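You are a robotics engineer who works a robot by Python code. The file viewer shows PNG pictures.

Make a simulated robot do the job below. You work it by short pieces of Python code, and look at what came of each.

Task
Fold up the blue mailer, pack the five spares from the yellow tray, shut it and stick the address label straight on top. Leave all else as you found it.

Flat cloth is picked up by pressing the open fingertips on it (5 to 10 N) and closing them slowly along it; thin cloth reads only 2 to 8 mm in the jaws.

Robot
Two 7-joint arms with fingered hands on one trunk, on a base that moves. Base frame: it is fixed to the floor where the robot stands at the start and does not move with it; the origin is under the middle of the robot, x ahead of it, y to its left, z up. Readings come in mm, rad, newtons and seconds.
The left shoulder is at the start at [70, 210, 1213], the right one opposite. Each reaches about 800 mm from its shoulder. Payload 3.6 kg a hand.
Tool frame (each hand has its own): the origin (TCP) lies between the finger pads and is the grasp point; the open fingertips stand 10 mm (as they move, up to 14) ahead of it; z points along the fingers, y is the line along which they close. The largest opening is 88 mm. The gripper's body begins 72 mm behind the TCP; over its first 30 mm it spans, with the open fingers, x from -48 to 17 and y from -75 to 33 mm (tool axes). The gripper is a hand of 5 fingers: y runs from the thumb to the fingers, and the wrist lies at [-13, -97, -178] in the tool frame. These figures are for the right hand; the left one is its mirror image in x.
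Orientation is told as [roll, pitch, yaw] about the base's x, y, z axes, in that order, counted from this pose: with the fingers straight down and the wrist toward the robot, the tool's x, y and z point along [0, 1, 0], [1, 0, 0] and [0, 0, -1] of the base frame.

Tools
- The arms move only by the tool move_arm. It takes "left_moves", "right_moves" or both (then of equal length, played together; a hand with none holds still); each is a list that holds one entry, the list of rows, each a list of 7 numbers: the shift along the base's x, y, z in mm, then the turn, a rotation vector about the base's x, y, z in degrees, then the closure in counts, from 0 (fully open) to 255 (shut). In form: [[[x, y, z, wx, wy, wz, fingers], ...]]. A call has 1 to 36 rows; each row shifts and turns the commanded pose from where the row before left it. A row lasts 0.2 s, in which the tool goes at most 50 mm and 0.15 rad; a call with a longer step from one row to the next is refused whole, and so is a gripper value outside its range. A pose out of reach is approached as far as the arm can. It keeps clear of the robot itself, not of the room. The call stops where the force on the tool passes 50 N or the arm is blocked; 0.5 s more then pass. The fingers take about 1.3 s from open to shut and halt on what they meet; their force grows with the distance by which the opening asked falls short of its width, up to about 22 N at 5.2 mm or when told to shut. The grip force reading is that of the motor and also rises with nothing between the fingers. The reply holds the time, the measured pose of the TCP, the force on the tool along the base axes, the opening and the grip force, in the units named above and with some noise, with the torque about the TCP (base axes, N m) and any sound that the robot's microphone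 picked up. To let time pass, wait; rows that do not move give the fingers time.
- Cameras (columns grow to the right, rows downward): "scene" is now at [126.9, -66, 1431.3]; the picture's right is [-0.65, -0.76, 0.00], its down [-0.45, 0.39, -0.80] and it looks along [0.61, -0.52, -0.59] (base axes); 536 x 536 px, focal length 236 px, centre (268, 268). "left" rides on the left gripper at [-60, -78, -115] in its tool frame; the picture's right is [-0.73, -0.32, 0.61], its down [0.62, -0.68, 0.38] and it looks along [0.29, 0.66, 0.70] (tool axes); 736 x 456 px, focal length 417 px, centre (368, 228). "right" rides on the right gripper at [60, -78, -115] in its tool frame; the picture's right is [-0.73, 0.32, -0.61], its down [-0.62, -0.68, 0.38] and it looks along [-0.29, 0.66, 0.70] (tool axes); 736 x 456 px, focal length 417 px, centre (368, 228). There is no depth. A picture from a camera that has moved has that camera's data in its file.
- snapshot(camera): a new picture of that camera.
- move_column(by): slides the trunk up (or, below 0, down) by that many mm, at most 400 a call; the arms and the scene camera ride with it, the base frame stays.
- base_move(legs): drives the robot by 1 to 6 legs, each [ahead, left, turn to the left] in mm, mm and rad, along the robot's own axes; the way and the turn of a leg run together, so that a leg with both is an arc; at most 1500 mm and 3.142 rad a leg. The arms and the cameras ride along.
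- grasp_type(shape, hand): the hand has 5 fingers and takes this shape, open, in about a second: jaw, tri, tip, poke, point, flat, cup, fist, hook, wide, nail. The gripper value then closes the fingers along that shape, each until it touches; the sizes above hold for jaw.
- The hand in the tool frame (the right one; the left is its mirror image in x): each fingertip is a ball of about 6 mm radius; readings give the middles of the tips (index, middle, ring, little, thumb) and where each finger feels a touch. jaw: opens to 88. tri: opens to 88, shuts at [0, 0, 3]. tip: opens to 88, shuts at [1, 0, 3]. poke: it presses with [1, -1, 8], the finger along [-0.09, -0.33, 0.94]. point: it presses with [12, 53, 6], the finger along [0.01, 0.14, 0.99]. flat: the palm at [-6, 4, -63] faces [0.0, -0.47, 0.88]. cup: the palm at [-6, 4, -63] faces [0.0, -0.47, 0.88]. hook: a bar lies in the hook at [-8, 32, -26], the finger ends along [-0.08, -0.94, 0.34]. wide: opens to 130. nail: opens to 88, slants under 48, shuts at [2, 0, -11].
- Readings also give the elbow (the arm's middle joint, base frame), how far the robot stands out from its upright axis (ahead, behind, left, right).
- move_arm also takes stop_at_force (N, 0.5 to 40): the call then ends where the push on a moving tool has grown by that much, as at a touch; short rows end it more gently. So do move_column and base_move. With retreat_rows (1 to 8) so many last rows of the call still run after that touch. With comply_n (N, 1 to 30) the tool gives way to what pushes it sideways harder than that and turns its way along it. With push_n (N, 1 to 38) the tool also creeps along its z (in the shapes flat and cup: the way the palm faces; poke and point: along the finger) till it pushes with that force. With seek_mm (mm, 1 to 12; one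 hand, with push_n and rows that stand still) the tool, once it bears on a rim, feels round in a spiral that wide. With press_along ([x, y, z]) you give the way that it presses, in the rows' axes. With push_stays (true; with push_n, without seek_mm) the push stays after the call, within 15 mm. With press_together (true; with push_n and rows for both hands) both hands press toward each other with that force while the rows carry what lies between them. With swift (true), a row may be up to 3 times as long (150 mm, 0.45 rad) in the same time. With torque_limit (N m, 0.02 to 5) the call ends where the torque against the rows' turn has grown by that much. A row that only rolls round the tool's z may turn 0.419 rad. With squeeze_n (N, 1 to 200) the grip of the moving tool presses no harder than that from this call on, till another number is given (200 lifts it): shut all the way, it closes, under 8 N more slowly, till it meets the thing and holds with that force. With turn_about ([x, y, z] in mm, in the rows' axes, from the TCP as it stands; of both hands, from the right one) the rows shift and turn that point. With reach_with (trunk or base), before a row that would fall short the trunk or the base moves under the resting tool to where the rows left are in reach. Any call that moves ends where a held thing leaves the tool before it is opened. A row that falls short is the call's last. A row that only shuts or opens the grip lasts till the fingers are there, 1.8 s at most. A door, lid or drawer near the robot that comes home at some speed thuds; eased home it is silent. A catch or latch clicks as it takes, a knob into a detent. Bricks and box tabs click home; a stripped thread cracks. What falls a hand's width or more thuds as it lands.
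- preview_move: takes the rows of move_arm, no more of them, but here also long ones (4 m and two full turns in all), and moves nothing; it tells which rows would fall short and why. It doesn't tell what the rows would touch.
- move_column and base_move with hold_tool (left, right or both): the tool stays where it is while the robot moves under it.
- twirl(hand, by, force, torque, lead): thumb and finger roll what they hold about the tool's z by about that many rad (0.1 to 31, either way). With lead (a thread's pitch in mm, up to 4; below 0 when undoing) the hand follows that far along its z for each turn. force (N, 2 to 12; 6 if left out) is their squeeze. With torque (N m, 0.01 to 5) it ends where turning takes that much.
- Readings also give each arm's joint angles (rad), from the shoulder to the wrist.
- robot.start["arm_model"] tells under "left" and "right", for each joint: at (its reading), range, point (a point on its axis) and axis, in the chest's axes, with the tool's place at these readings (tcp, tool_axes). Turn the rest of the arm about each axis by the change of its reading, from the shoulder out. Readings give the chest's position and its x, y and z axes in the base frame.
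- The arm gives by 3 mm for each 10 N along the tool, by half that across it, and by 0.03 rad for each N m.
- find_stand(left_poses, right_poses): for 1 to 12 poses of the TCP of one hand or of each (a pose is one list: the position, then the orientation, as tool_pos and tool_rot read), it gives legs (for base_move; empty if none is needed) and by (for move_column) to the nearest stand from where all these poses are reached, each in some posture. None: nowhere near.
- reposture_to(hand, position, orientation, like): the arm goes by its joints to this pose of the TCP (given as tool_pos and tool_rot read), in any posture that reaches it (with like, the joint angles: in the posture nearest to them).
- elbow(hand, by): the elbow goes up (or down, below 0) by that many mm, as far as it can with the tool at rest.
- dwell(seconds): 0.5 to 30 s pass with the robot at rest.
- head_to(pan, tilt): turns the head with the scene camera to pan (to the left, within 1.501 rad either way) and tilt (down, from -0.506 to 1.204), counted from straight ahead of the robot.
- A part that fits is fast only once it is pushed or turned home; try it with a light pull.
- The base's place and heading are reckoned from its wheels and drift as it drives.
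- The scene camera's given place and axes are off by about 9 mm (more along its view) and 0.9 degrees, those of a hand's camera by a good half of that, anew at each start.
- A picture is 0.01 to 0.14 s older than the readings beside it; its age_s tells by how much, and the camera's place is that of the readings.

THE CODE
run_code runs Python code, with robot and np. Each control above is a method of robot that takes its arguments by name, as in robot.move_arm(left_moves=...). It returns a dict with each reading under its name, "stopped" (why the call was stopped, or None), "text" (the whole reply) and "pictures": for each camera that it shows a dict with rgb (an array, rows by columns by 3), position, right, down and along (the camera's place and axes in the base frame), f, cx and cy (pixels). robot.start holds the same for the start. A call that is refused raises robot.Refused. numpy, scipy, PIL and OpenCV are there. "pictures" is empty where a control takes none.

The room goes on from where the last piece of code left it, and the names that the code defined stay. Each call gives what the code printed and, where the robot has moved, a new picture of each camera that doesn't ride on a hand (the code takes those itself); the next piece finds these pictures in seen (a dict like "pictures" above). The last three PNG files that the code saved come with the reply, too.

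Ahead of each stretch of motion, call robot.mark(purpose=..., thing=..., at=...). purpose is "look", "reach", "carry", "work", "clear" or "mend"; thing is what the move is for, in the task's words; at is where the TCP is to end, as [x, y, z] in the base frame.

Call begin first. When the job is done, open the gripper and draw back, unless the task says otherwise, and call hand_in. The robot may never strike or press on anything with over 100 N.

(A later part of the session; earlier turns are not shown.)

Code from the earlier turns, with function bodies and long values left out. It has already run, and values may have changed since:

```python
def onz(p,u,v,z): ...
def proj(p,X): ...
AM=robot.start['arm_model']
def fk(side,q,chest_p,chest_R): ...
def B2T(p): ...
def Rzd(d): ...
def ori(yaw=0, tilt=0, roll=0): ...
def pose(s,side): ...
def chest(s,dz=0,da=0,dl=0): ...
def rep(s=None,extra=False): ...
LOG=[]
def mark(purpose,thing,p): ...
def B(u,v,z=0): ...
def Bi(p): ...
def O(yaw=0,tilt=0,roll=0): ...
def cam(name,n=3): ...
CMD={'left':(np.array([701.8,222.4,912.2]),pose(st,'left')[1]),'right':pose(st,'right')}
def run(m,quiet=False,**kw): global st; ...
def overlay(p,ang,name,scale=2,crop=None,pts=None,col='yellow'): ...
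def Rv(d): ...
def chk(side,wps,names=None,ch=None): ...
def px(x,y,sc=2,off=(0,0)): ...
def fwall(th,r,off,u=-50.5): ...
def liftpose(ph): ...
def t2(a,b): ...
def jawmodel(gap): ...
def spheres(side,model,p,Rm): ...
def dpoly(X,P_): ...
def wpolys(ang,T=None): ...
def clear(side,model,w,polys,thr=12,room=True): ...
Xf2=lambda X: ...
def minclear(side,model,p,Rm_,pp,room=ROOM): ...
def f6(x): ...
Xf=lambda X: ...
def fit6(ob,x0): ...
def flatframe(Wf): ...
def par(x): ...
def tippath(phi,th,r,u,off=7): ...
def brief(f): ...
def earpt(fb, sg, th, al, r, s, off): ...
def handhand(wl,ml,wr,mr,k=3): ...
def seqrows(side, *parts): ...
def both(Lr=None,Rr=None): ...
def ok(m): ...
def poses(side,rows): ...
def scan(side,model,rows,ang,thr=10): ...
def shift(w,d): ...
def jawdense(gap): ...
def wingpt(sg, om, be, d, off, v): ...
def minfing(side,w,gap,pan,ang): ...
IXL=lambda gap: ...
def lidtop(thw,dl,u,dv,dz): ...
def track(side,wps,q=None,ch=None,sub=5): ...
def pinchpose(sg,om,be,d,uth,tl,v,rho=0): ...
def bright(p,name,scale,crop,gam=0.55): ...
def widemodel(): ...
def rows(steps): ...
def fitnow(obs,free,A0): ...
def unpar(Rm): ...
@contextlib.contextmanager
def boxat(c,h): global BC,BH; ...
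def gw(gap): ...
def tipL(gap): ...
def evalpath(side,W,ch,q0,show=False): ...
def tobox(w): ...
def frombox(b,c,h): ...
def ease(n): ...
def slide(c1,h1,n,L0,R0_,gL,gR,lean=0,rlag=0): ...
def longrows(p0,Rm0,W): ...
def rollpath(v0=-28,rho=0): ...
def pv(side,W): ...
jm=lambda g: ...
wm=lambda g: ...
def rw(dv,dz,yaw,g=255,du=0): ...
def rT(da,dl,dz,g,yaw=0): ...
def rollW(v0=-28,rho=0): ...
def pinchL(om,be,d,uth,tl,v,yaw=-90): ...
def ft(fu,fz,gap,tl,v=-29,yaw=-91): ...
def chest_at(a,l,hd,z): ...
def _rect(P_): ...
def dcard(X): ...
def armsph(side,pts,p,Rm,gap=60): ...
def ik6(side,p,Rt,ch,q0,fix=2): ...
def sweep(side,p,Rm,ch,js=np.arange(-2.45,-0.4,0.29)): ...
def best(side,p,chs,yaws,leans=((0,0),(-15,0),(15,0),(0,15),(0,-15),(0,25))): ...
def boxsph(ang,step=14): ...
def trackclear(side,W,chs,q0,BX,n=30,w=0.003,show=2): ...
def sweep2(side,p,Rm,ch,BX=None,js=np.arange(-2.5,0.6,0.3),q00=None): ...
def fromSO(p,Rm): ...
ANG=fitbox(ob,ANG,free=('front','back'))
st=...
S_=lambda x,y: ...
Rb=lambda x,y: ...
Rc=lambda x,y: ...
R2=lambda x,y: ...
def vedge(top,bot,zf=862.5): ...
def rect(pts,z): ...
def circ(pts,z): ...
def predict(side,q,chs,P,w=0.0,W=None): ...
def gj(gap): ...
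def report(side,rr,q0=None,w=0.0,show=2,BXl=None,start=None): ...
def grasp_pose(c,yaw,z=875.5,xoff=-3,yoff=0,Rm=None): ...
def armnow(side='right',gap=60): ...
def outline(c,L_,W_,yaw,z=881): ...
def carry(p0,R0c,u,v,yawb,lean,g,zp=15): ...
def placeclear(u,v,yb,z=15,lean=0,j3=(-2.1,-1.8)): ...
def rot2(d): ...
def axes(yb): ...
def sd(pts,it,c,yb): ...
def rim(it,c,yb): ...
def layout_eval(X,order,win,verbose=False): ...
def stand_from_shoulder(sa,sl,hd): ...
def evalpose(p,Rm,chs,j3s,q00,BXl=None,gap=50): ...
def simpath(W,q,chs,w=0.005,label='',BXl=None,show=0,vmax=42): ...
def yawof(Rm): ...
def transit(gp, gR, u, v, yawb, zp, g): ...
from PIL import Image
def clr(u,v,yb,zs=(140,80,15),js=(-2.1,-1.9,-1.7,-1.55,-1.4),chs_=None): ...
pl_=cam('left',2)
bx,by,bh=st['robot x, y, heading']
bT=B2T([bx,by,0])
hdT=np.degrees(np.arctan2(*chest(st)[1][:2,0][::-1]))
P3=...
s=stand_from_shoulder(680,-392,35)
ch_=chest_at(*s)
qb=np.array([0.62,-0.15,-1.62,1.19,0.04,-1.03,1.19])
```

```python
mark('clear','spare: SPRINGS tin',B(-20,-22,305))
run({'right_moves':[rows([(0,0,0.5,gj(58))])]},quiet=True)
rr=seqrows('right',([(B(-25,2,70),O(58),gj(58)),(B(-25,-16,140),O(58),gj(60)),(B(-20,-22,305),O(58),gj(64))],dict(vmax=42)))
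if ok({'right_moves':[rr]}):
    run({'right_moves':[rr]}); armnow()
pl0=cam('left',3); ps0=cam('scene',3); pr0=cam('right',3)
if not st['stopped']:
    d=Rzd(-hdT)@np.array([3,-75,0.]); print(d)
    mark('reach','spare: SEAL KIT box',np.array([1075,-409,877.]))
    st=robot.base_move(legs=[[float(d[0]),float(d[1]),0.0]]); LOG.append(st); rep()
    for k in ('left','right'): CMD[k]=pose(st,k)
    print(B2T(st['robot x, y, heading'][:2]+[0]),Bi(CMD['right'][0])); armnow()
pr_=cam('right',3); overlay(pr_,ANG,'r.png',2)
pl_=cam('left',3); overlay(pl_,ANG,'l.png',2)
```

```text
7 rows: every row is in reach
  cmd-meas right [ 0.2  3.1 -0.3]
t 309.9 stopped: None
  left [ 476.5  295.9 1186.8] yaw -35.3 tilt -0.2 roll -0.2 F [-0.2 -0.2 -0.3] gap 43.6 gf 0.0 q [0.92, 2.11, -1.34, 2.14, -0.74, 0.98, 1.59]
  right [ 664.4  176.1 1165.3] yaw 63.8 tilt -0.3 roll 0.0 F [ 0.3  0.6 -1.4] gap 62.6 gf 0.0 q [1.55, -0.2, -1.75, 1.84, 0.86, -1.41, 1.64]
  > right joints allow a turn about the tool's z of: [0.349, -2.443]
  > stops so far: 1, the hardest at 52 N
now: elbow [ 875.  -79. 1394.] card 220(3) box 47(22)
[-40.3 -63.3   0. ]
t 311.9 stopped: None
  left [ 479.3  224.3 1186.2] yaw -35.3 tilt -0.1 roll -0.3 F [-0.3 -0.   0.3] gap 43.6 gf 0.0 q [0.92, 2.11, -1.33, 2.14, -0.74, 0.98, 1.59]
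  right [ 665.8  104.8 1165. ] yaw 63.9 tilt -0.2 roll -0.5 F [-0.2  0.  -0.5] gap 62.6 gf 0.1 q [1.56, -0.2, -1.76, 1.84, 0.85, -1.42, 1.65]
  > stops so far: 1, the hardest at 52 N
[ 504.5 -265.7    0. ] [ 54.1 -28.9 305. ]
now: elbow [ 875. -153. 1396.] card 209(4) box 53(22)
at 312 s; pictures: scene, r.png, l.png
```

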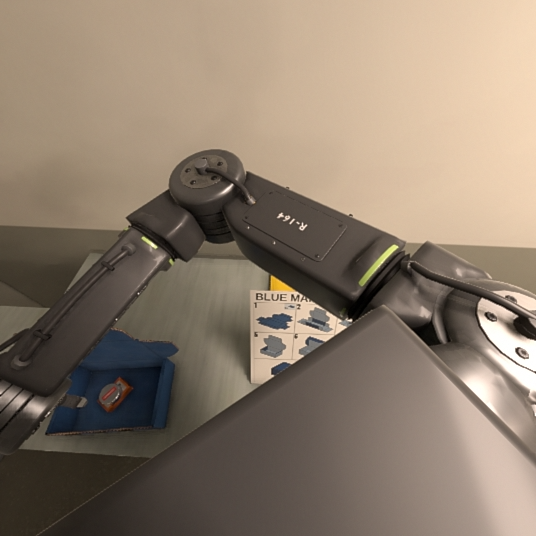

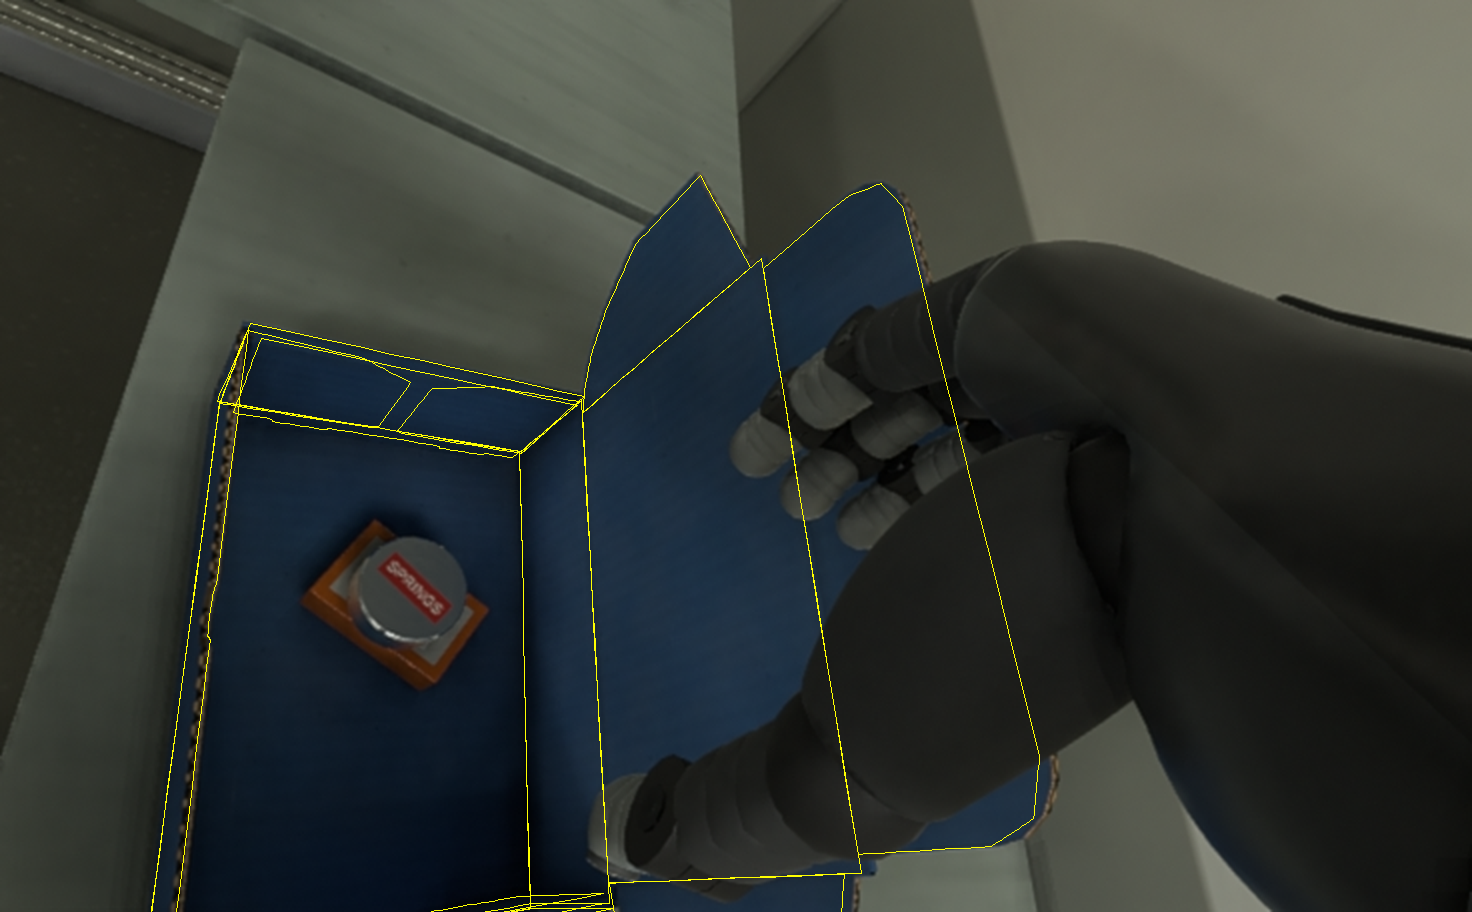

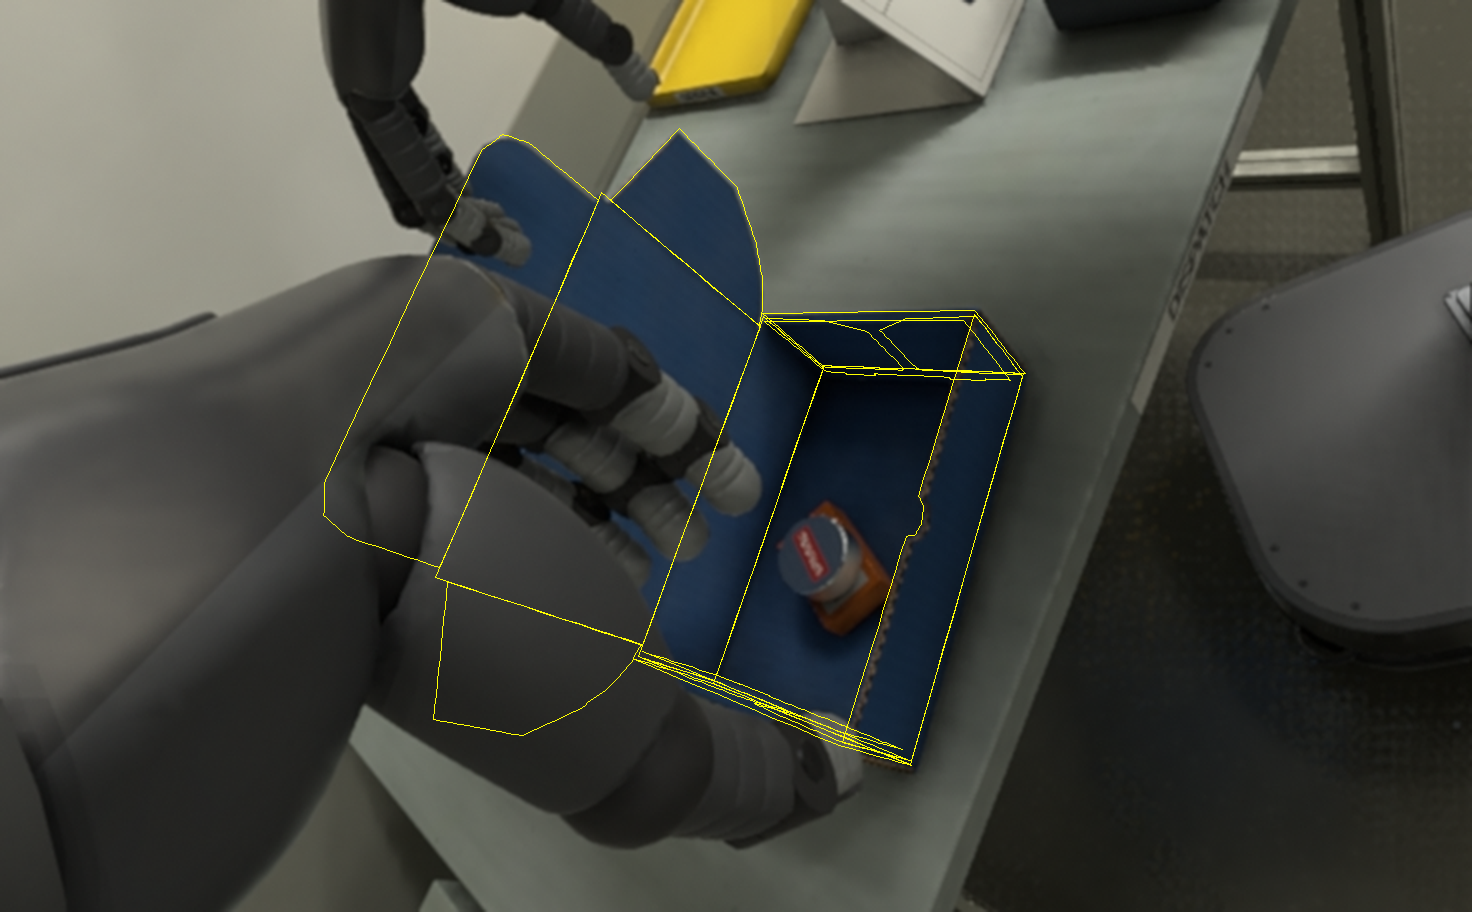

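```python
grn=(1077.7,-412.3)
gp,gR=grasp_pose(grn,38,877,-4)
W=transit(gp,gR,50,3,58,15,gj(66))
Wb=[W[3],W[2],W[1],(gp+[0,6,100],gR,gj(66))]
rr=seqrows('right',(Wb,dict(vmax=42)))
report('right',rr,w=0.005,show=2)
if ok({'right_moves':[rr]}):
    run({'right_moves':[rr]}); armnow()
    rr=seqrows('right',([(gp+[0,0,40],gR,gj(66)),(gp,gR,gj(66))],dict(n=4)))
    report('right',rr,w=0.005,show=1)
pr_=cam('right',3); overlay(pr_,None,'r.png',2,None,outline(grn,69,48.5,35)+outline((1052.3,-497.6),65,45,87))
```

```text
1 [ 730.   92. 1188.] [ 1.7 -0.  -1.8  1.9  0.9 -1.3  1.6] e0 m0.10 elb [ 913. -187. 1428.] card 235(3) lid-arm 146 hand 29(3) wall 210
3 [ 802.   62. 1194.] [ 1.7  0.2 -1.8  2.   0.9 -1.2  1.5] e0 m0.20 elb [ 951. -246. 1443.] card 229(25) lid-arm 153 hand 54(0) wall 173
5 [ 868.    7. 1189.] [ 1.7  0.5 -1.9  2.1  0.9 -1.1  1.4] e0 m0.29 elb [ 978. -323. 1444.] card 157(25) lid-arm 187 hand 114(0) wall 145
7 [ 927.  -64. 1180.] [ 1.7  0.8 -1.9  2.2  0.9 -1.   1.3] e0 m0.29 elb [ 984. -416. 1437.] card 87(25) lid-arm 246 hand 192(12) wall 140
9 [ 976. -135. 1168.] [ 1.7  1.1 -2.   2.3  0.9 -0.9  1.1] e0 m0.25 elb [ 963. -503. 1424.] card 62(25) lid-arm 313 hand 252(0) wall 146
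11 [1017. -202. 1145.] [ 1.7  1.3 -2.   2.2  0.9 -0.8  0.9] e0 m0.29 elb [ 930. -564. 1408.] card 89(25) lid-arm 356 hand 309(0) wall 104
13 [1052. -272. 1100.] [ 1.6  1.5 -2.   2.1  0.9 -0.6  0.7] e0 m0.41 elb [ 899. -601. 1396.] card 84(36) lid-arm 398 hand 353(23) wall 68
15 [1071. -337. 1047.] [ 1.4  1.5 -2.   2.   0.8 -0.4  0.7] e0 m0.52 elb [ 881. -618. 1391.] card 60(36) lid-arm 438 hand 391(23) wall 49
17 [1075. -390.  992.] [ 1.2  1.5 -2.   1.8  0.4 -0.3  1.2] e0 m0.52 elb [ 881. -617. 1383.] card 52(36) lid-arm 467 hand 420(23) wall 44
18 [1075. -403.  977.] [ 1.1  1.5 -2.   1.8  0.2 -0.2  1.4] e0 m0.56 elb [ 883. -615. 1378.] card 50(36) lid-arm 469 hand 427(23) wall 44
min card, box-arm, box-hand, wall [ 51. 147.  30.  45.]
19 rows: every row is in reach
  cmd-meas right [0.3 4.4 0. ]
t 317.1 stopped: None
  left [ 479.5  220.3 1188.6] yaw -35.3 tilt -0.3 roll -0.2 F [-0.5 -0.4 -1.1] gap 43.6 gf 0.1 q [0.92, 2.1, -1.34, 2.13, -0.74, 0.98, 1.59]
  right [1075.  -407.5  977. ] yaw 38.0 tilt -0.0 roll 0.2 F [ 0.3 -0.2 -0.1] gap 64.4 gf 0.1 q [1.25, 1.51, -2.13, 1.8, 0.18, -0.24, 1.39]
  > right joints allow a turn about the tool's z of: [2.443, 0.0]
  > stops so far: 1, the hardest at 52 N
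now: elbow [ 884. -626. 1376.] card 50(36) box 431(36)
0 [1075. -406.  959.] [ 1.1  1.4 -2.1  1.7 -0.  -0.2  1.6] e0 m0.51 elb [ 894. -613. 1369.] card 48(36) lid-arm 474 hand 428(23) wall 44
1 [1075. -409.  925.] [ 0.9  1.4 -1.9  1.6 -0.3 -0.2  1.9] e0 m0.67 elb [ 900. -601. 1347.] card 41(9) lid-arm 474 hand 431(23) wall 44
2 [1075. -409.  892.] [ 0.7  1.3 -1.7  1.5 -0.5 -0.2  2.1] e0 m0.84 elb [ 901. -590. 1319.] card 31(8) lid-arm 474 hand 431(23) wall 44
3 [1075. -409.  877.] [ 0.6  1.2 -1.6  1.4 -0.6 -0.2  2.1] e0 m0.88 elb [ 898. -586. 1305.] card 26(7) lid-arm 474 hand 431(23) wall 44
min card, box-arm, box-hand, wall [ 26. 474. 429.  45.]
at 317 s; pictures: scene, r.png
```

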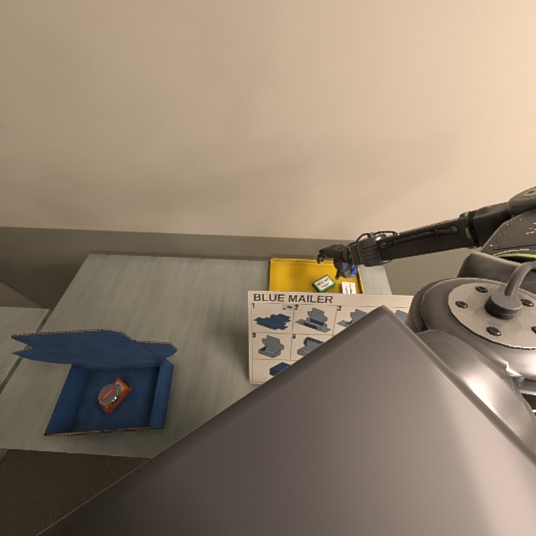

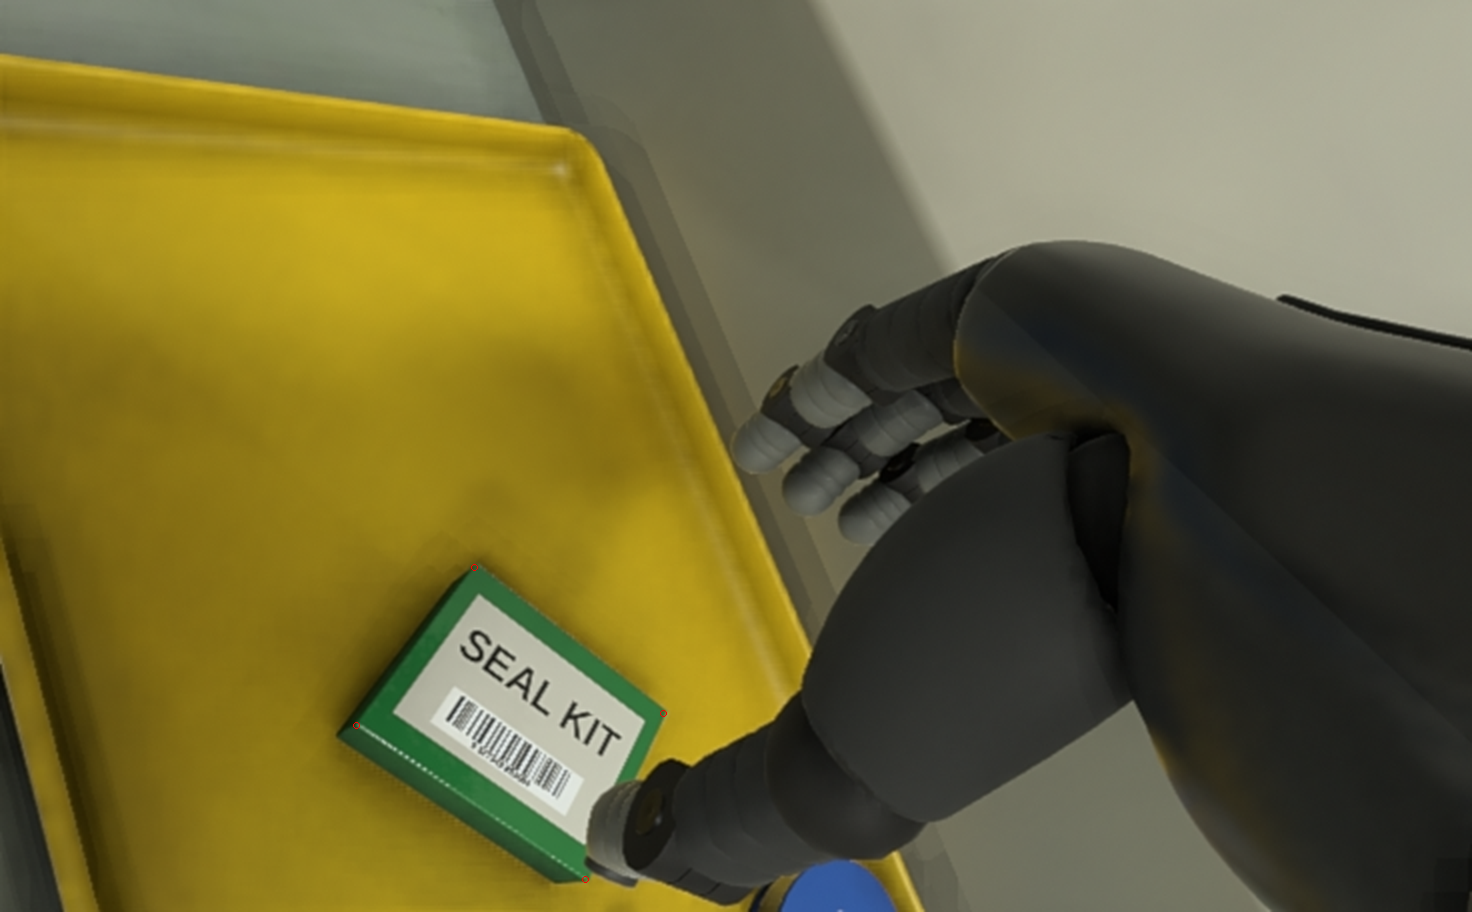

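```python
for k in ('left','right'): CMD[k]=(pose(st,k)[0],CMD[k][1])
gp,gR=grasp_pose(grn,39,877,-4)
rr=seqrows('right',([(gp+[0,0,50],gR,gj(64)),(gp+[0,0,22],gR,gj(64))],dict(n=3)))
def cardclr():
    q=np.array(st['right_joint angles']); t,Rm,pts,ax=fk('right',q,*chest(st)); p,Rm=pose(st,'right'); X,r=armsph('right',pts,p,Rm,60); return (dcard(X)-r).min()
if ok({'right_moves':[rr]}):
    run({'right_moves':[rr]}); armnow()
    if cardclr()>24:
        rr=seqrows('right',([(gp,gR,gj(64))],dict(n=3)))
        run({'right_moves':[rr]},stop_at_force=5,quiet=True); print(st['stopped'],pose(st,'right')[0])
        if not st['stopped']:
            run({'right_moves':[[rT(0,0,0,255)]]},squeeze_n=10); armnow()
pr_=cam('right',2); Image.fromarray(pr_['rgb']).resize((1472,912),Image.BICUBIC).save('r.png')
W=transit(gp,gR,52,3,58,15,255)
rrA=seqrows('right',(W[:6]+[(B(52,1,55),O(58),255),(B(52,3,28),O(58),255)],dict(vmax=42)))
report('right',rrA,w=0.005,show=2); ok({'right_moves':[rrA]})
```

```text
3 rows: every row is in reach
  cmd-meas right [ 1.1 -2.6 -1.7]
t 318.4 stopped: None
  left [ 479.5  220.3 1188.7] yaw -35.3 tilt -0.3 roll -0.2 F [0.3 0.3 0. ] gap 43.6 gf 0.0 q [0.92, 2.1, -1.34, 2.13, -0.74, 0.98, 1.58]
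  right [1074.1 -406.6  900.7] yaw 39.0 tilt -0.0 roll 0.3 F [-0.2  0.5 -0.7] gap 62.9 gf 0.2 q [0.76, 1.32, -1.78, 1.54, -0.47, -0.2, 2.03]
  > right joints allow a turn about the tool's z of: [2.618, -0.175]
  > stops so far: 1, the hardest at 52 N
now: elbow [ 902. -595. 1328.] card 34(8) box 430(36)
None [1074.6 -408.8  879.6]
  cmd-meas right [ 0.8 -0.9 -2.1]
t 321.2 stopped: None
  left [ 479.5  220.4 1188.6] yaw -35.3 tilt -0.3 roll -0.2 F [ 0.4  0.4 -0.1] gap 43.6 gf 0.1 q [0.92, 2.1, -1.34, 2.13, -0.74, 0.98, 1.59]
  right [1074.4 -408.3  879.1] yaw 38.9 tilt -0.0 roll 0.3 F [-0.4 -0.2  0. ] gap 43.9 gf 9.7 q [0.62, 1.26, -1.66, 1.46, -0.6, -0.19, 2.13]
  > left_mean force: [-0.07, 0.05, 0.05]
  > right_mean force: [0.36, 0.13, 0.12]
  > right_touch: [[5.3, 24.6, 3.3], [-8.6, 23.3, 2.8], [-23.1, 21.9, 1.2], -, [-0.6, -27.1, 1.9]]
  > right joints allow a turn about the tool's z of: [3.316, 0.0]
  > stops so far: 1, the hardest at 52 N
now: elbow [ 901. -589. 1303.] card 26(8) box 432(36)
1 [1075. -409.  935.] [ 0.9  1.4 -1.9  1.6 -0.2 -0.2  1.8] e0 m0.65 elb [ 898. -605. 1353.] card 45(36) lid-arm 474 hand 433(23) wall 59
3 [1073. -375. 1004.] [ 1.4  1.5 -2.2  1.9  0.5 -0.3  1. ] e0 m0.34 elb [ 887. -621. 1385.] card 52(36) lid-arm 459 hand 413(23) wall 61
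5 [1069. -324. 1060.] [ 1.5  1.5 -2.1  2.   0.8 -0.5  0.7] e0 m0.45 elb [ 889. -620. 1391.] card 65(36) lid-arm 431 hand 386(23) wall 65
7 [1049. -267. 1107.] [ 1.6  1.4 -2.   2.1  0.9 -0.7  0.7] e0 m0.39 elb [ 905. -604. 1396.] card 89(36) lid-arm 397 hand 353(23) wall 84
9 [1017. -204. 1145.] [ 1.6  1.3 -1.9  2.2  0.9 -0.8  0.9] e0 m0.29 elb [ 934. -569. 1400.] card 104(26) lid-arm 358 hand 310(0) wall 116
11 [ 981. -143. 1166.] [ 1.6  1.1 -1.8  2.3  0.9 -1.   1. ] e0 m0.26 elb [ 963. -516. 1403.] card 85(26) lid-arm 318 hand 255(0) wall 152
13 [ 939.  -82. 1178.] [ 1.6  0.9 -1.8  2.2  0.9 -1.1  1.2] e0 m0.28 elb [ 984. -446. 1404.] card 99(26) lid-arm 263 hand 203(0) wall 139
15 [ 888.  -20. 1187.] [ 1.6  0.6 -1.7  2.2  0.9 -1.2  1.3] e0 m0.21 elb [ 987. -365. 1407.] card 148(26) lid-arm 208 hand 140(0) wall 136
17 [ 832.   35. 1193.] [ 1.6  0.3 -1.7  2.1  0.9 -1.3  1.4] e0 m0.15 elb [ 969. -287. 1414.] card 206(22) lid-arm 167 hand 71(0) wall 154
19 [ 772.   77. 1195.] [ 1.6  0.1 -1.7  1.9  0.9 -1.3  1.5] e0 m0.12 elb [ 937. -225. 1423.] card 229(3) lid-arm 149 hand 34(0) wall 186
21 [ 692.  107. 1177.] [ 1.6 -0.1 -1.8  1.8  0.9 -1.3  1.6] e0 m0.09 elb [ 884. -163. 1420.] card 230(4) lid-arm 148 hand 51(9) wall 239
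23 [ 672.  112. 1134.] [ 1.6 -0.2 -1.9  1.8  0.8 -1.3  1.7] e0 m0.14 elb [ 865. -147. 1401.] card 212(4) lid-arm 125 hand 52(10) wall 259
25 [ 675.  109. 1052.] [ 1.4 -0.3 -2.   1.6  0.7 -1.2  1.7] e0 m0.15 elb [ 856. -147. 1349.] card 162(4) lid-arm 81 hand 42(19) wall 268
27 [683. 109. 972.] [ 1.2 -0.3 -2.1  1.5  0.5 -1.1  1.7] e0 m0.14 elb [ 841. -159. 1290.] card 107(4) lid-arm 67 hand 36(19) wall 283
29 [696. 110. 905.] [ 1.  -0.3 -2.1  1.2  0.4 -1.   1.7] e0 m0.15 elb [ 819. -175. 1241.] card 70(4) lid-arm 54 hand 26(11) wall 305
30 [697. 110. 888.] [ 0.9 -0.3 -2.1  1.1  0.3 -0.9  1.6] e0 m0.15 elb [ 809. -181. 1226.] card 64(4) lid-arm 43 hand 20(11) wall 314
min card, box-arm, box-hand, wall [34. 43. 21. 60.]
31 rows: every row is in reach
at 321 s; pictures: scene, r.png
```

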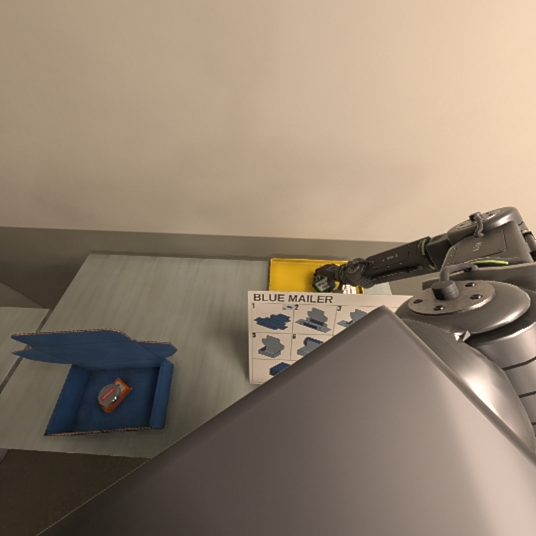

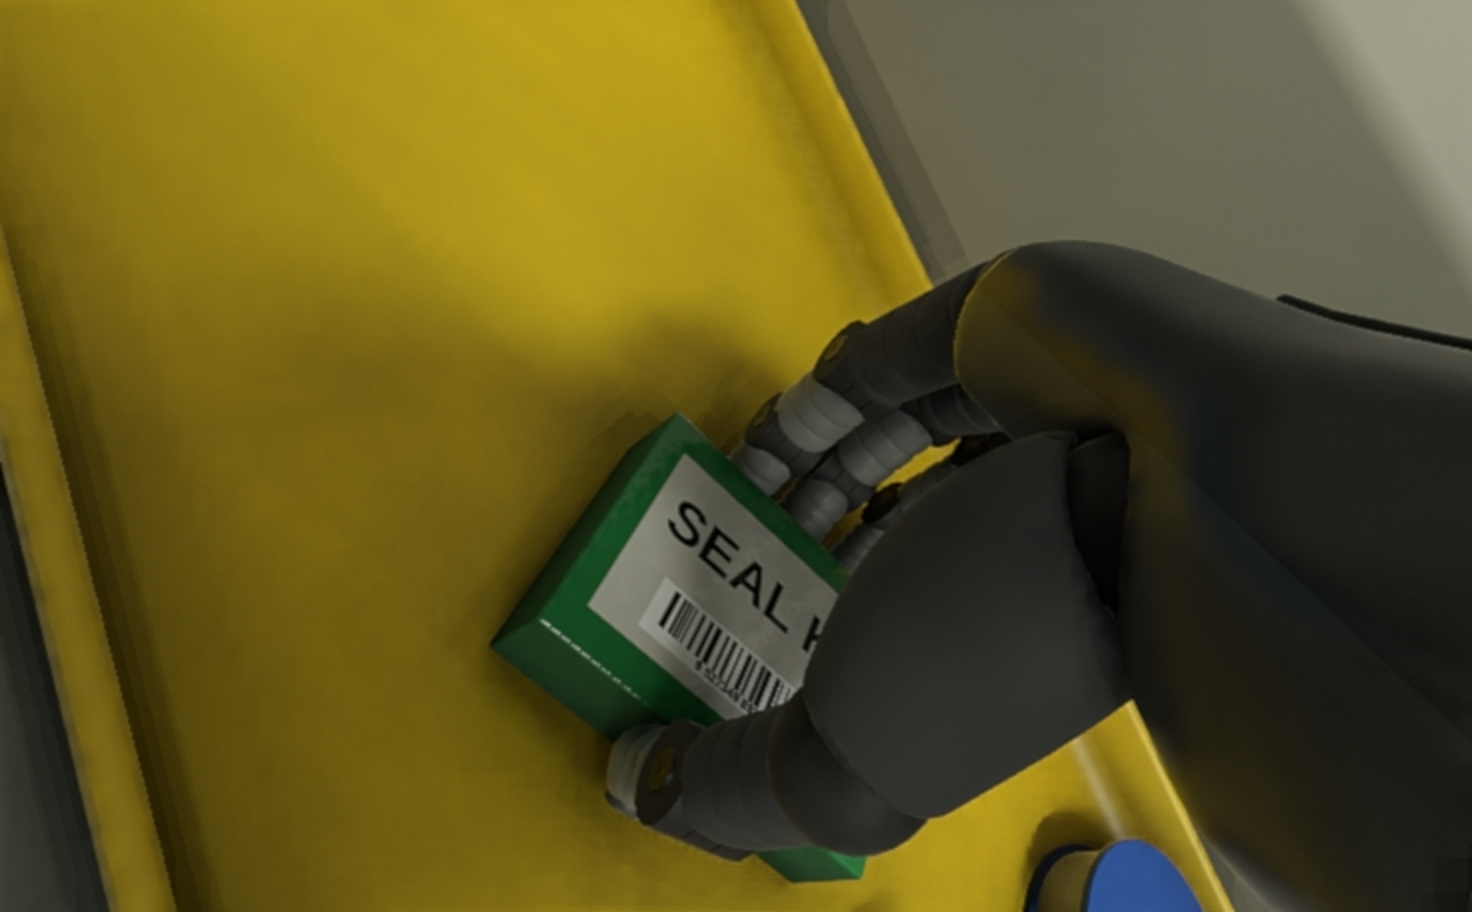

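```python
print(st['right_fingertips'],st['right_touch'])
for zb in (862.5,863.5):
    Pb=onz(pr_,*px(492,646),zb); 
    best=min((np.linalg.norm(proj(pr_,Pb+[0,0,h])*2-[541,620]),h) for h in np.arange(10,25,0.25)); print(Pb,best)
    Pb=onz(pr_,*px(793,881),zb); 
    best=min((np.linalg.norm(proj(pr_,Pb+[0,0,h])*2-[862,877]),h) for h in np.arange(10,25,0.25)); print(Pb,best)
bright(pr_,'r.png',4,(220,170,470,456),0.7)
```

```text
[[5.1, 26.5, 3.0], [-9.7, 26.8, 2.8], [-23.5, 26.4, 0.7], [-35.7, 24.3, -9.8], [0.6, -30.1, 1.4]] [[5.3, 24.6, 3.3], [-8.6, 23.3, 2.8], [-23.1, 21.9, 1.2], None, [-0.6, -27.1, 1.9]]
[1036.7 -399.6  862.5] (np.float64(1.392591604344332), np.float64(17.75))
[1076.6 -457.7  862.5] (np.float64(0.9208408974703817), np.float64(17.75))
[1036.2 -399.7  863.5] (np.float64(1.3456373681411502), np.float64(17.5))
[1075.8 -457.4  863.5] (np.float64(0.9379562478347755), np.float64(17.5))
at 321 s; pictures: r.png
```

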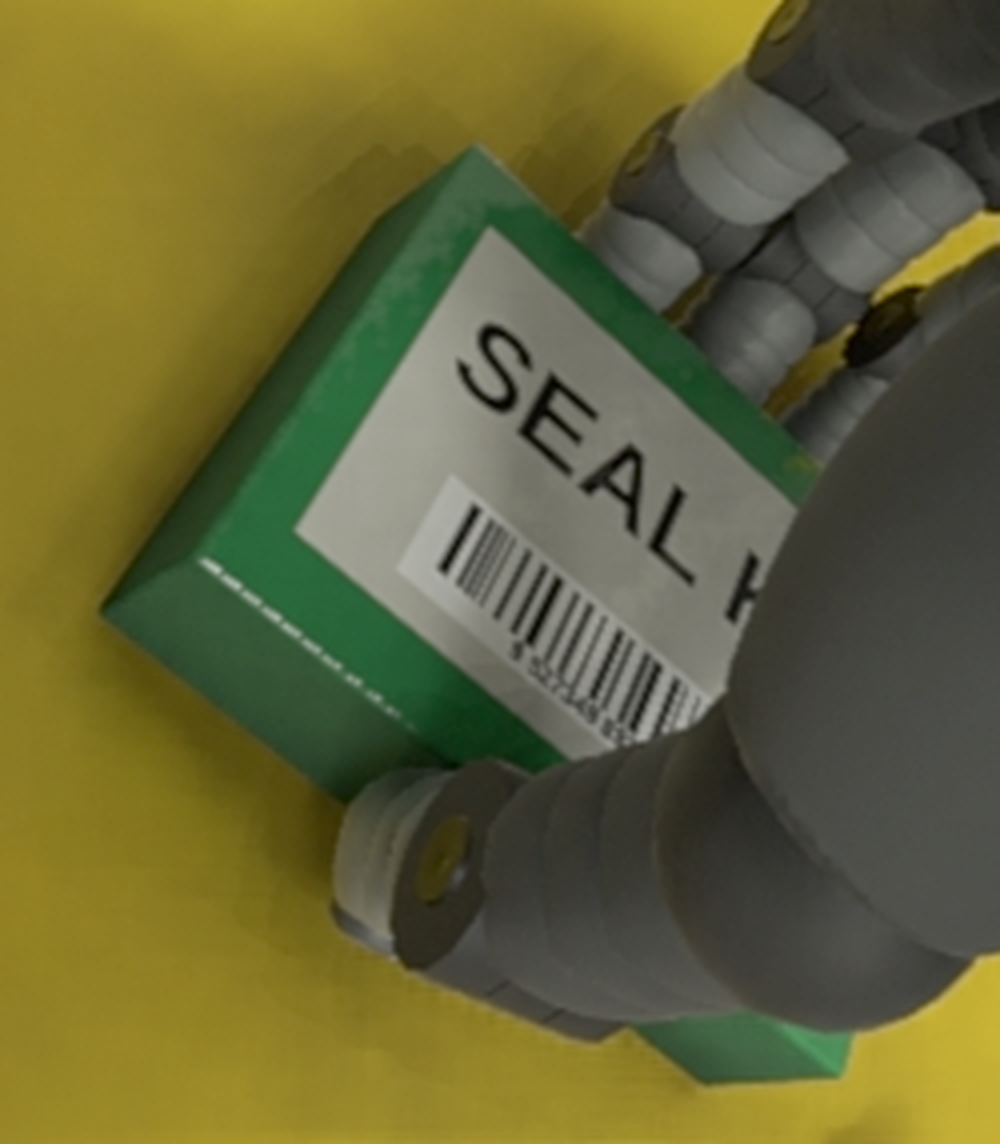

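```python
CMD['right']=(pose(st,'right')[0],CMD['right'][1])
W=transit(gp,gR,55,0,58,15,255)
rrA=seqrows('right',(W[:6],dict(vmax=42)))
mark('carry','spare: SEAL KIT box',B(55,0,18))
if ok({'right_moves':[rrA]}):
    run({'right_moves':[rrA]}); armnow()
    CMD['right']=(pose(st,'right')[0],CMD['right'][1])
    rrB=seqrows('right',([(B(55,-3,65),O(58),255),(B(55,0,30),O(58),255)],dict(n=4)))
    report('right',rrB,w=0.005,show=1)
pr_=cam('right',2); overlay(pr_,ANG,'r.png',2,None,[B(57,3.4,21)+O(53)@np.array([sx*34.5,sy*24,0]) for sx in (1,-1) for sy in (1,-1)]+[B(55,0,18)+O(58)@np.array([x,y,3]) for x,y in [(5,33),(-9,33),(-23,33),(0,-33)]])
```

```text
28 rows: every row is in reach
  cmd-meas right [-1.1 -0.9  0.4]
t 328.1 stopped: None
  left [ 479.3  222.5 1187.3] yaw -35.3 tilt -0.2 roll -0.2 F [ 0.5  0.4 -0.2] gap 43.6 gf 0.1 q [0.92, 2.11, -1.34, 2.14, -0.74, 0.98, 1.59]
  right [679.8 106.2 999.6] yaw 64.4 tilt 0.1 roll 0.4 F [ 1.   0.1 -0.5] gap 42.7 gf 9.9 q [0.9, -0.1, -1.73, 1.56, 0.27, -1.31, 1.34]
  > right_touch: [[6.1, 23.8, 3.5], [-8.9, 23.3, 2.8], [-23.0, 21.7, -0.4], -, [1.0, -25.4, 2.0]]
  > right joints allow a turn about the tool's z of: [0.175, -1.047]
  > stops so far: 1, the hardest at 52 N
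now: elbow [ 840. -210. 1215.] card 40(4) box 31(23)
0 [684. 106. 980.] [ 0.9 -0.1 -1.7  1.5  0.2 -1.3  1.3] e0 m0.16 elb [ 832. -212. 1209.] card 37(4) lid-arm 67 hand 35(19) wall 291
1 [689. 107. 943.] [ 0.8 -0.1 -1.8  1.4  0.2 -1.2  1.3] e0 m0.26 elb [ 822. -217. 1197.] card 35(4) lid-arm 61 hand 33(11) wall 302
2 [693. 107. 907.] [ 0.8 -0.1 -1.8  1.3  0.1 -1.1  1.3] e0 m0.27 elb [ 807. -219. 1186.] card 39(4) lid-arm 55 hand 27(11) wall 317
3 [695. 107. 890.] [ 0.7 -0.1 -1.8  1.2  0.1 -1.   1.3] e0 m0.25 elb [ 798. -220. 1180.] card 43(4) lid-arm 44 hand 24(11) wall 326
min card, box-arm, box-hand, wall [ 35.  45.  24. 292.]
at 328 s; pictures: scene, r.png
```

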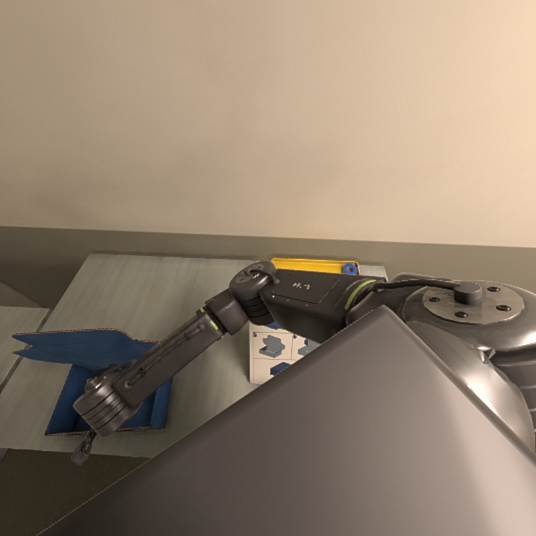

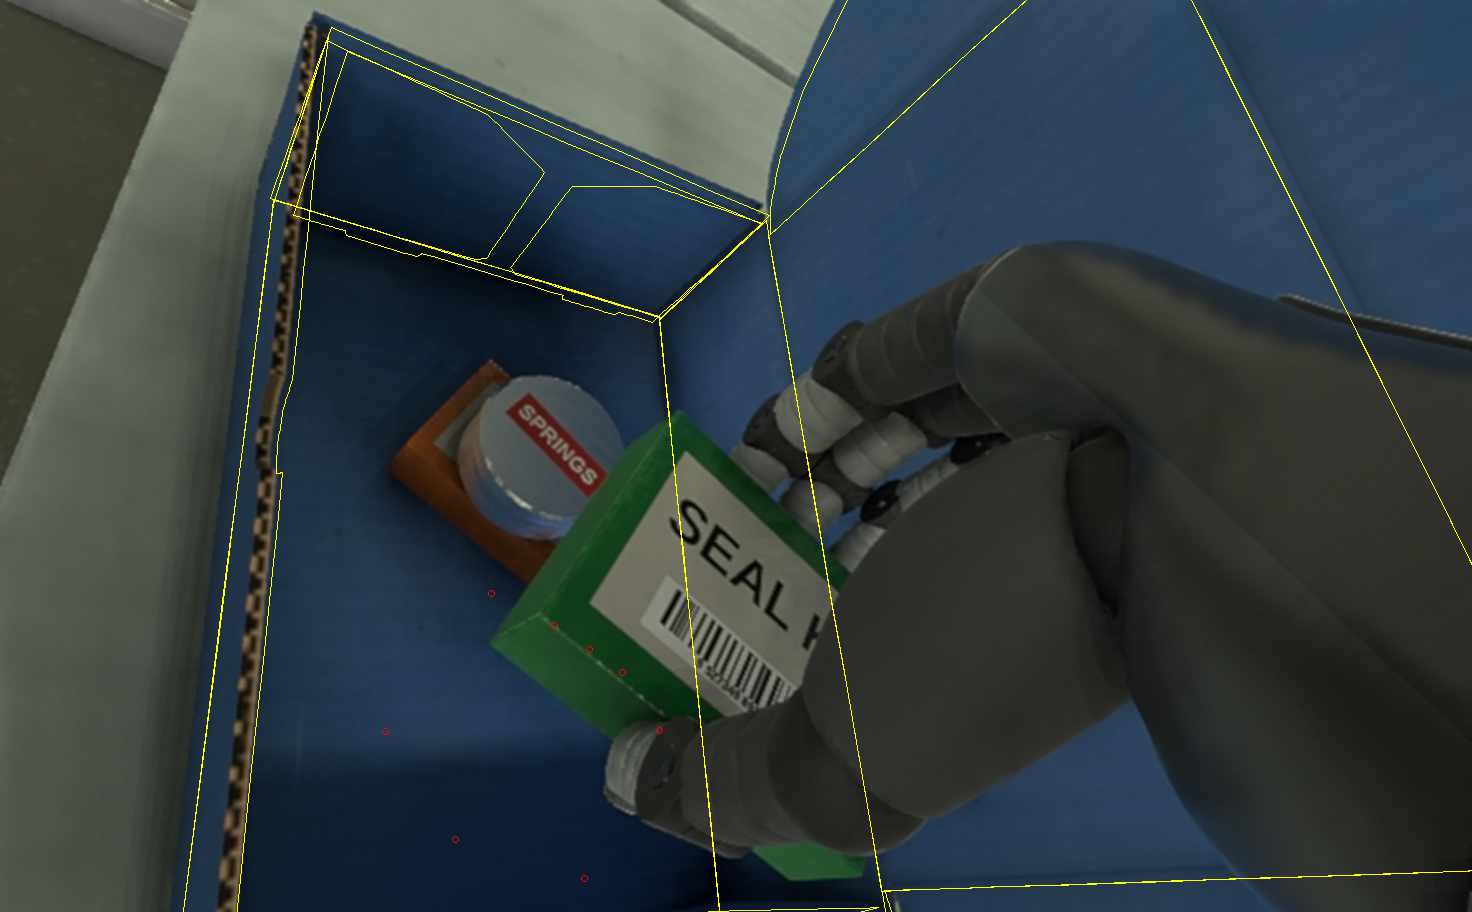

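```python
if ok({'right_moves':[rrB]}):
    run({'right_moves':[rrB]},quiet=True); armnow(); print(st['stopped'],Bi(pose(st,'right')[0]))
    if not st['stopped']:
        run({'right_moves':[rows([(0,0,-5,255),(0,0,-4,255),(0,0,-3,255),(0,0,-3,255)])]},stop_at_force=2.5)
        print(Bi(pose(st,'right')[0])); armnow()
pr_=cam('right',2); bright(pr_,'r.png',2,(0,0,736,456),0.8)
pl_=cam('left',2); bright(pl_,'l.png',3,(250,60,600,440),0.7)
wht=(1052.3,-497.6)
gp,gR=grasp_pose(wht,92,876.5,-4)
W=transit(gp,gR,55,0,58,35,gj(60))
W[1]=(np.array([1048,-425,1050.]),ori(86),gj(60))
Wb=[(B(55,-2,55),O(58),gj(58))]+W[1:6][::-1]+[(gp+[0,8,100],gR,gj(60))]
rr=seqrows('right',(Wb,dict(vmax=42)))
report('right',rr,w=0.005,show=2); ok({'right_moves':[rr]})
rr2=seqrows('right',(Wb+[(gp,gR,gj(60))],dict(vmax=42))); ok({'right_moves':[rr2]})
```

```text
4 rows: every row is in reach
now: elbow [ 782. -242. 1156.] card 50(4) box 13(24)
None [55.4  1.  30.4]
  cmd-meas right [-1.3  0.9 -2. ]
t 331.2 stopped: stopped in row 4 (right hand): the force on the tool changed by as much as was asked; the commanded pose now lies on the row's line, as far along as the tool got
  left [ 479.4  222.8 1187.1] yaw -35.3 tilt -0.2 roll -0.2 F [ 0.2 -0.2 -0.2] gap 43.6 gf 0.0 q [0.92, 2.11, -1.33, 2.14, -0.74, 0.98, 1.59]
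  right [696.  106.1 877. ] yaw 64.4 tilt 0.1 roll 0.4 F [-0.   0.1 -0.2] gap 42.7 gf 10.0 q [0.58, -0.14, -1.6, 1.13, -0.01, -0.97, 1.18]
  > right_touch: [[5.3, 23.8, 3.4], [-9.0, 22.7, 2.4], [-23.5, 20.9, 0.6], -, [-0.1, -26.5, 2.0]]
  > right joints allow a turn about the tool's z of: [0.0, -0.873]
  > stops so far: 1, the hardest at 52 N
  > stopped in row 4 (right hand): the force on the tool changed by as much as was asked; the commanded pose now lies on the row's line, as far along as the tool got
[56.   1.2 17. ]
now: elbow [ 774. -244. 1156.] card 54(4) box 13(24)
1 [689. 107. 936.] [ 0.6 -0.1 -1.6  1.4  0.  -1.2  1.1] e0 m0.25 elb [ 791. -243. 1161.] card 41(4) lid-arm 61 hand 19(11) wall 333
3 [ 678.  105. 1013.] [ 0.7 -0.1 -1.5  1.6  0.1 -1.4  1.1] e0 m0.02 elb [ 804. -233. 1174.] card 35(4) lid-arm 73 hand 33(11) wall 319
5 [ 674.  108. 1101.] [ 1.1 -0.1 -1.6  1.8  0.4 -1.4  1.3] e25 m0.00 elb [ 854. -186. 1257.] card 71(4) lid-arm 110 hand 33(11) wall 269
7 [ 673.  110. 1163.] [ 1.5 -0.2 -1.7  1.8  0.8 -1.4  1.6] e0 m0.00 elb [ 875. -154. 1382.] card 192(4) lid-arm 147 hand 46(9) wall 248
9 [ 745.   88. 1193.] [ 1.6  0.1 -1.7  1.9  0.9 -1.3  1.5] e0 m0.11 elb [ 925. -205. 1417.] card 226(3) lid-arm 147 hand 31(3) wall 199
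11 [ 812.   52. 1194.] [ 1.7  0.3 -1.8  2.   0.9 -1.2  1.4] e0 m0.24 elb [ 961. -269. 1428.] card 216(25) lid-arm 159 hand 57(0) wall 162
13 [ 874.    1. 1189.] [ 1.7  0.6 -1.8  2.1  0.9 -1.   1.2] e0 m0.38 elb [ 983. -348. 1429.] card 148(25) lid-arm 197 hand 115(0) wall 140
15 [ 931.  -60. 1180.] [ 1.7  0.8 -1.9  2.2  1.  -0.9  0.9] e0 m0.35 elb [ 984. -432. 1424.] card 92(25) lid-arm 255 hand 186(0) wall 140
17 [ 973. -125. 1170.] [ 1.7  1.1 -1.9  2.2  1.1 -0.8  0.6] e0 m0.34 elb [ 965. -505. 1417.] card 71(25) lid-arm 318 hand 236(0) wall 157
19 [ 999. -189. 1156.] [ 1.7  1.3 -1.9  2.2  1.3 -0.7  0.2] e0 m0.36 elb [ 934. -564. 1408.] card 89(25) lid-arm 363 hand 278(0) wall 133
21 [1021. -261. 1133.] [ 1.6  1.5 -1.9  2.1  1.6 -0.6 -0.2] e0 m0.42 elb [ 895. -611. 1399.] card 107(25) lid-arm 412 hand 330(0) wall 112
23 [1038. -335. 1102.] [ 1.5  1.6 -1.9  2.   1.9 -0.6 -0.8] e0 m0.56 elb [ 863. -637. 1397.] card 91(36) lid-arm 465 hand 386(1) wall 98
25 [1047. -404. 1064.] [ 1.4  1.7 -2.   1.8  2.2 -0.6 -1.3] e0 m0.56 elb [ 850. -647. 1397.] card 73(36) lid-arm 472 hand 437(2) wall 88
27 [1048. -460. 1016.] [ 1.4  1.6 -2.1  1.6  2.5 -0.7 -1.7] e0 m0.32 elb [ 860. -640. 1392.] card 63(36) lid-arm 472 hand 480(2) wall 80
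29 [1048. -490.  976.] [ 1.2  1.5 -2.1  1.4  2.8 -0.7 -2.1] e0 m0.02 elb [ 881. -622. 1379.] card 61(36) lid-arm 472 hand 505(2) wall 75
min card, box-arm, box-hand, wall [35. 53. 20. 76.]
30 rows: every row is in reach
31 rows: every row is in reach
at 331 s; pictures: scene, r.png, l.png
```

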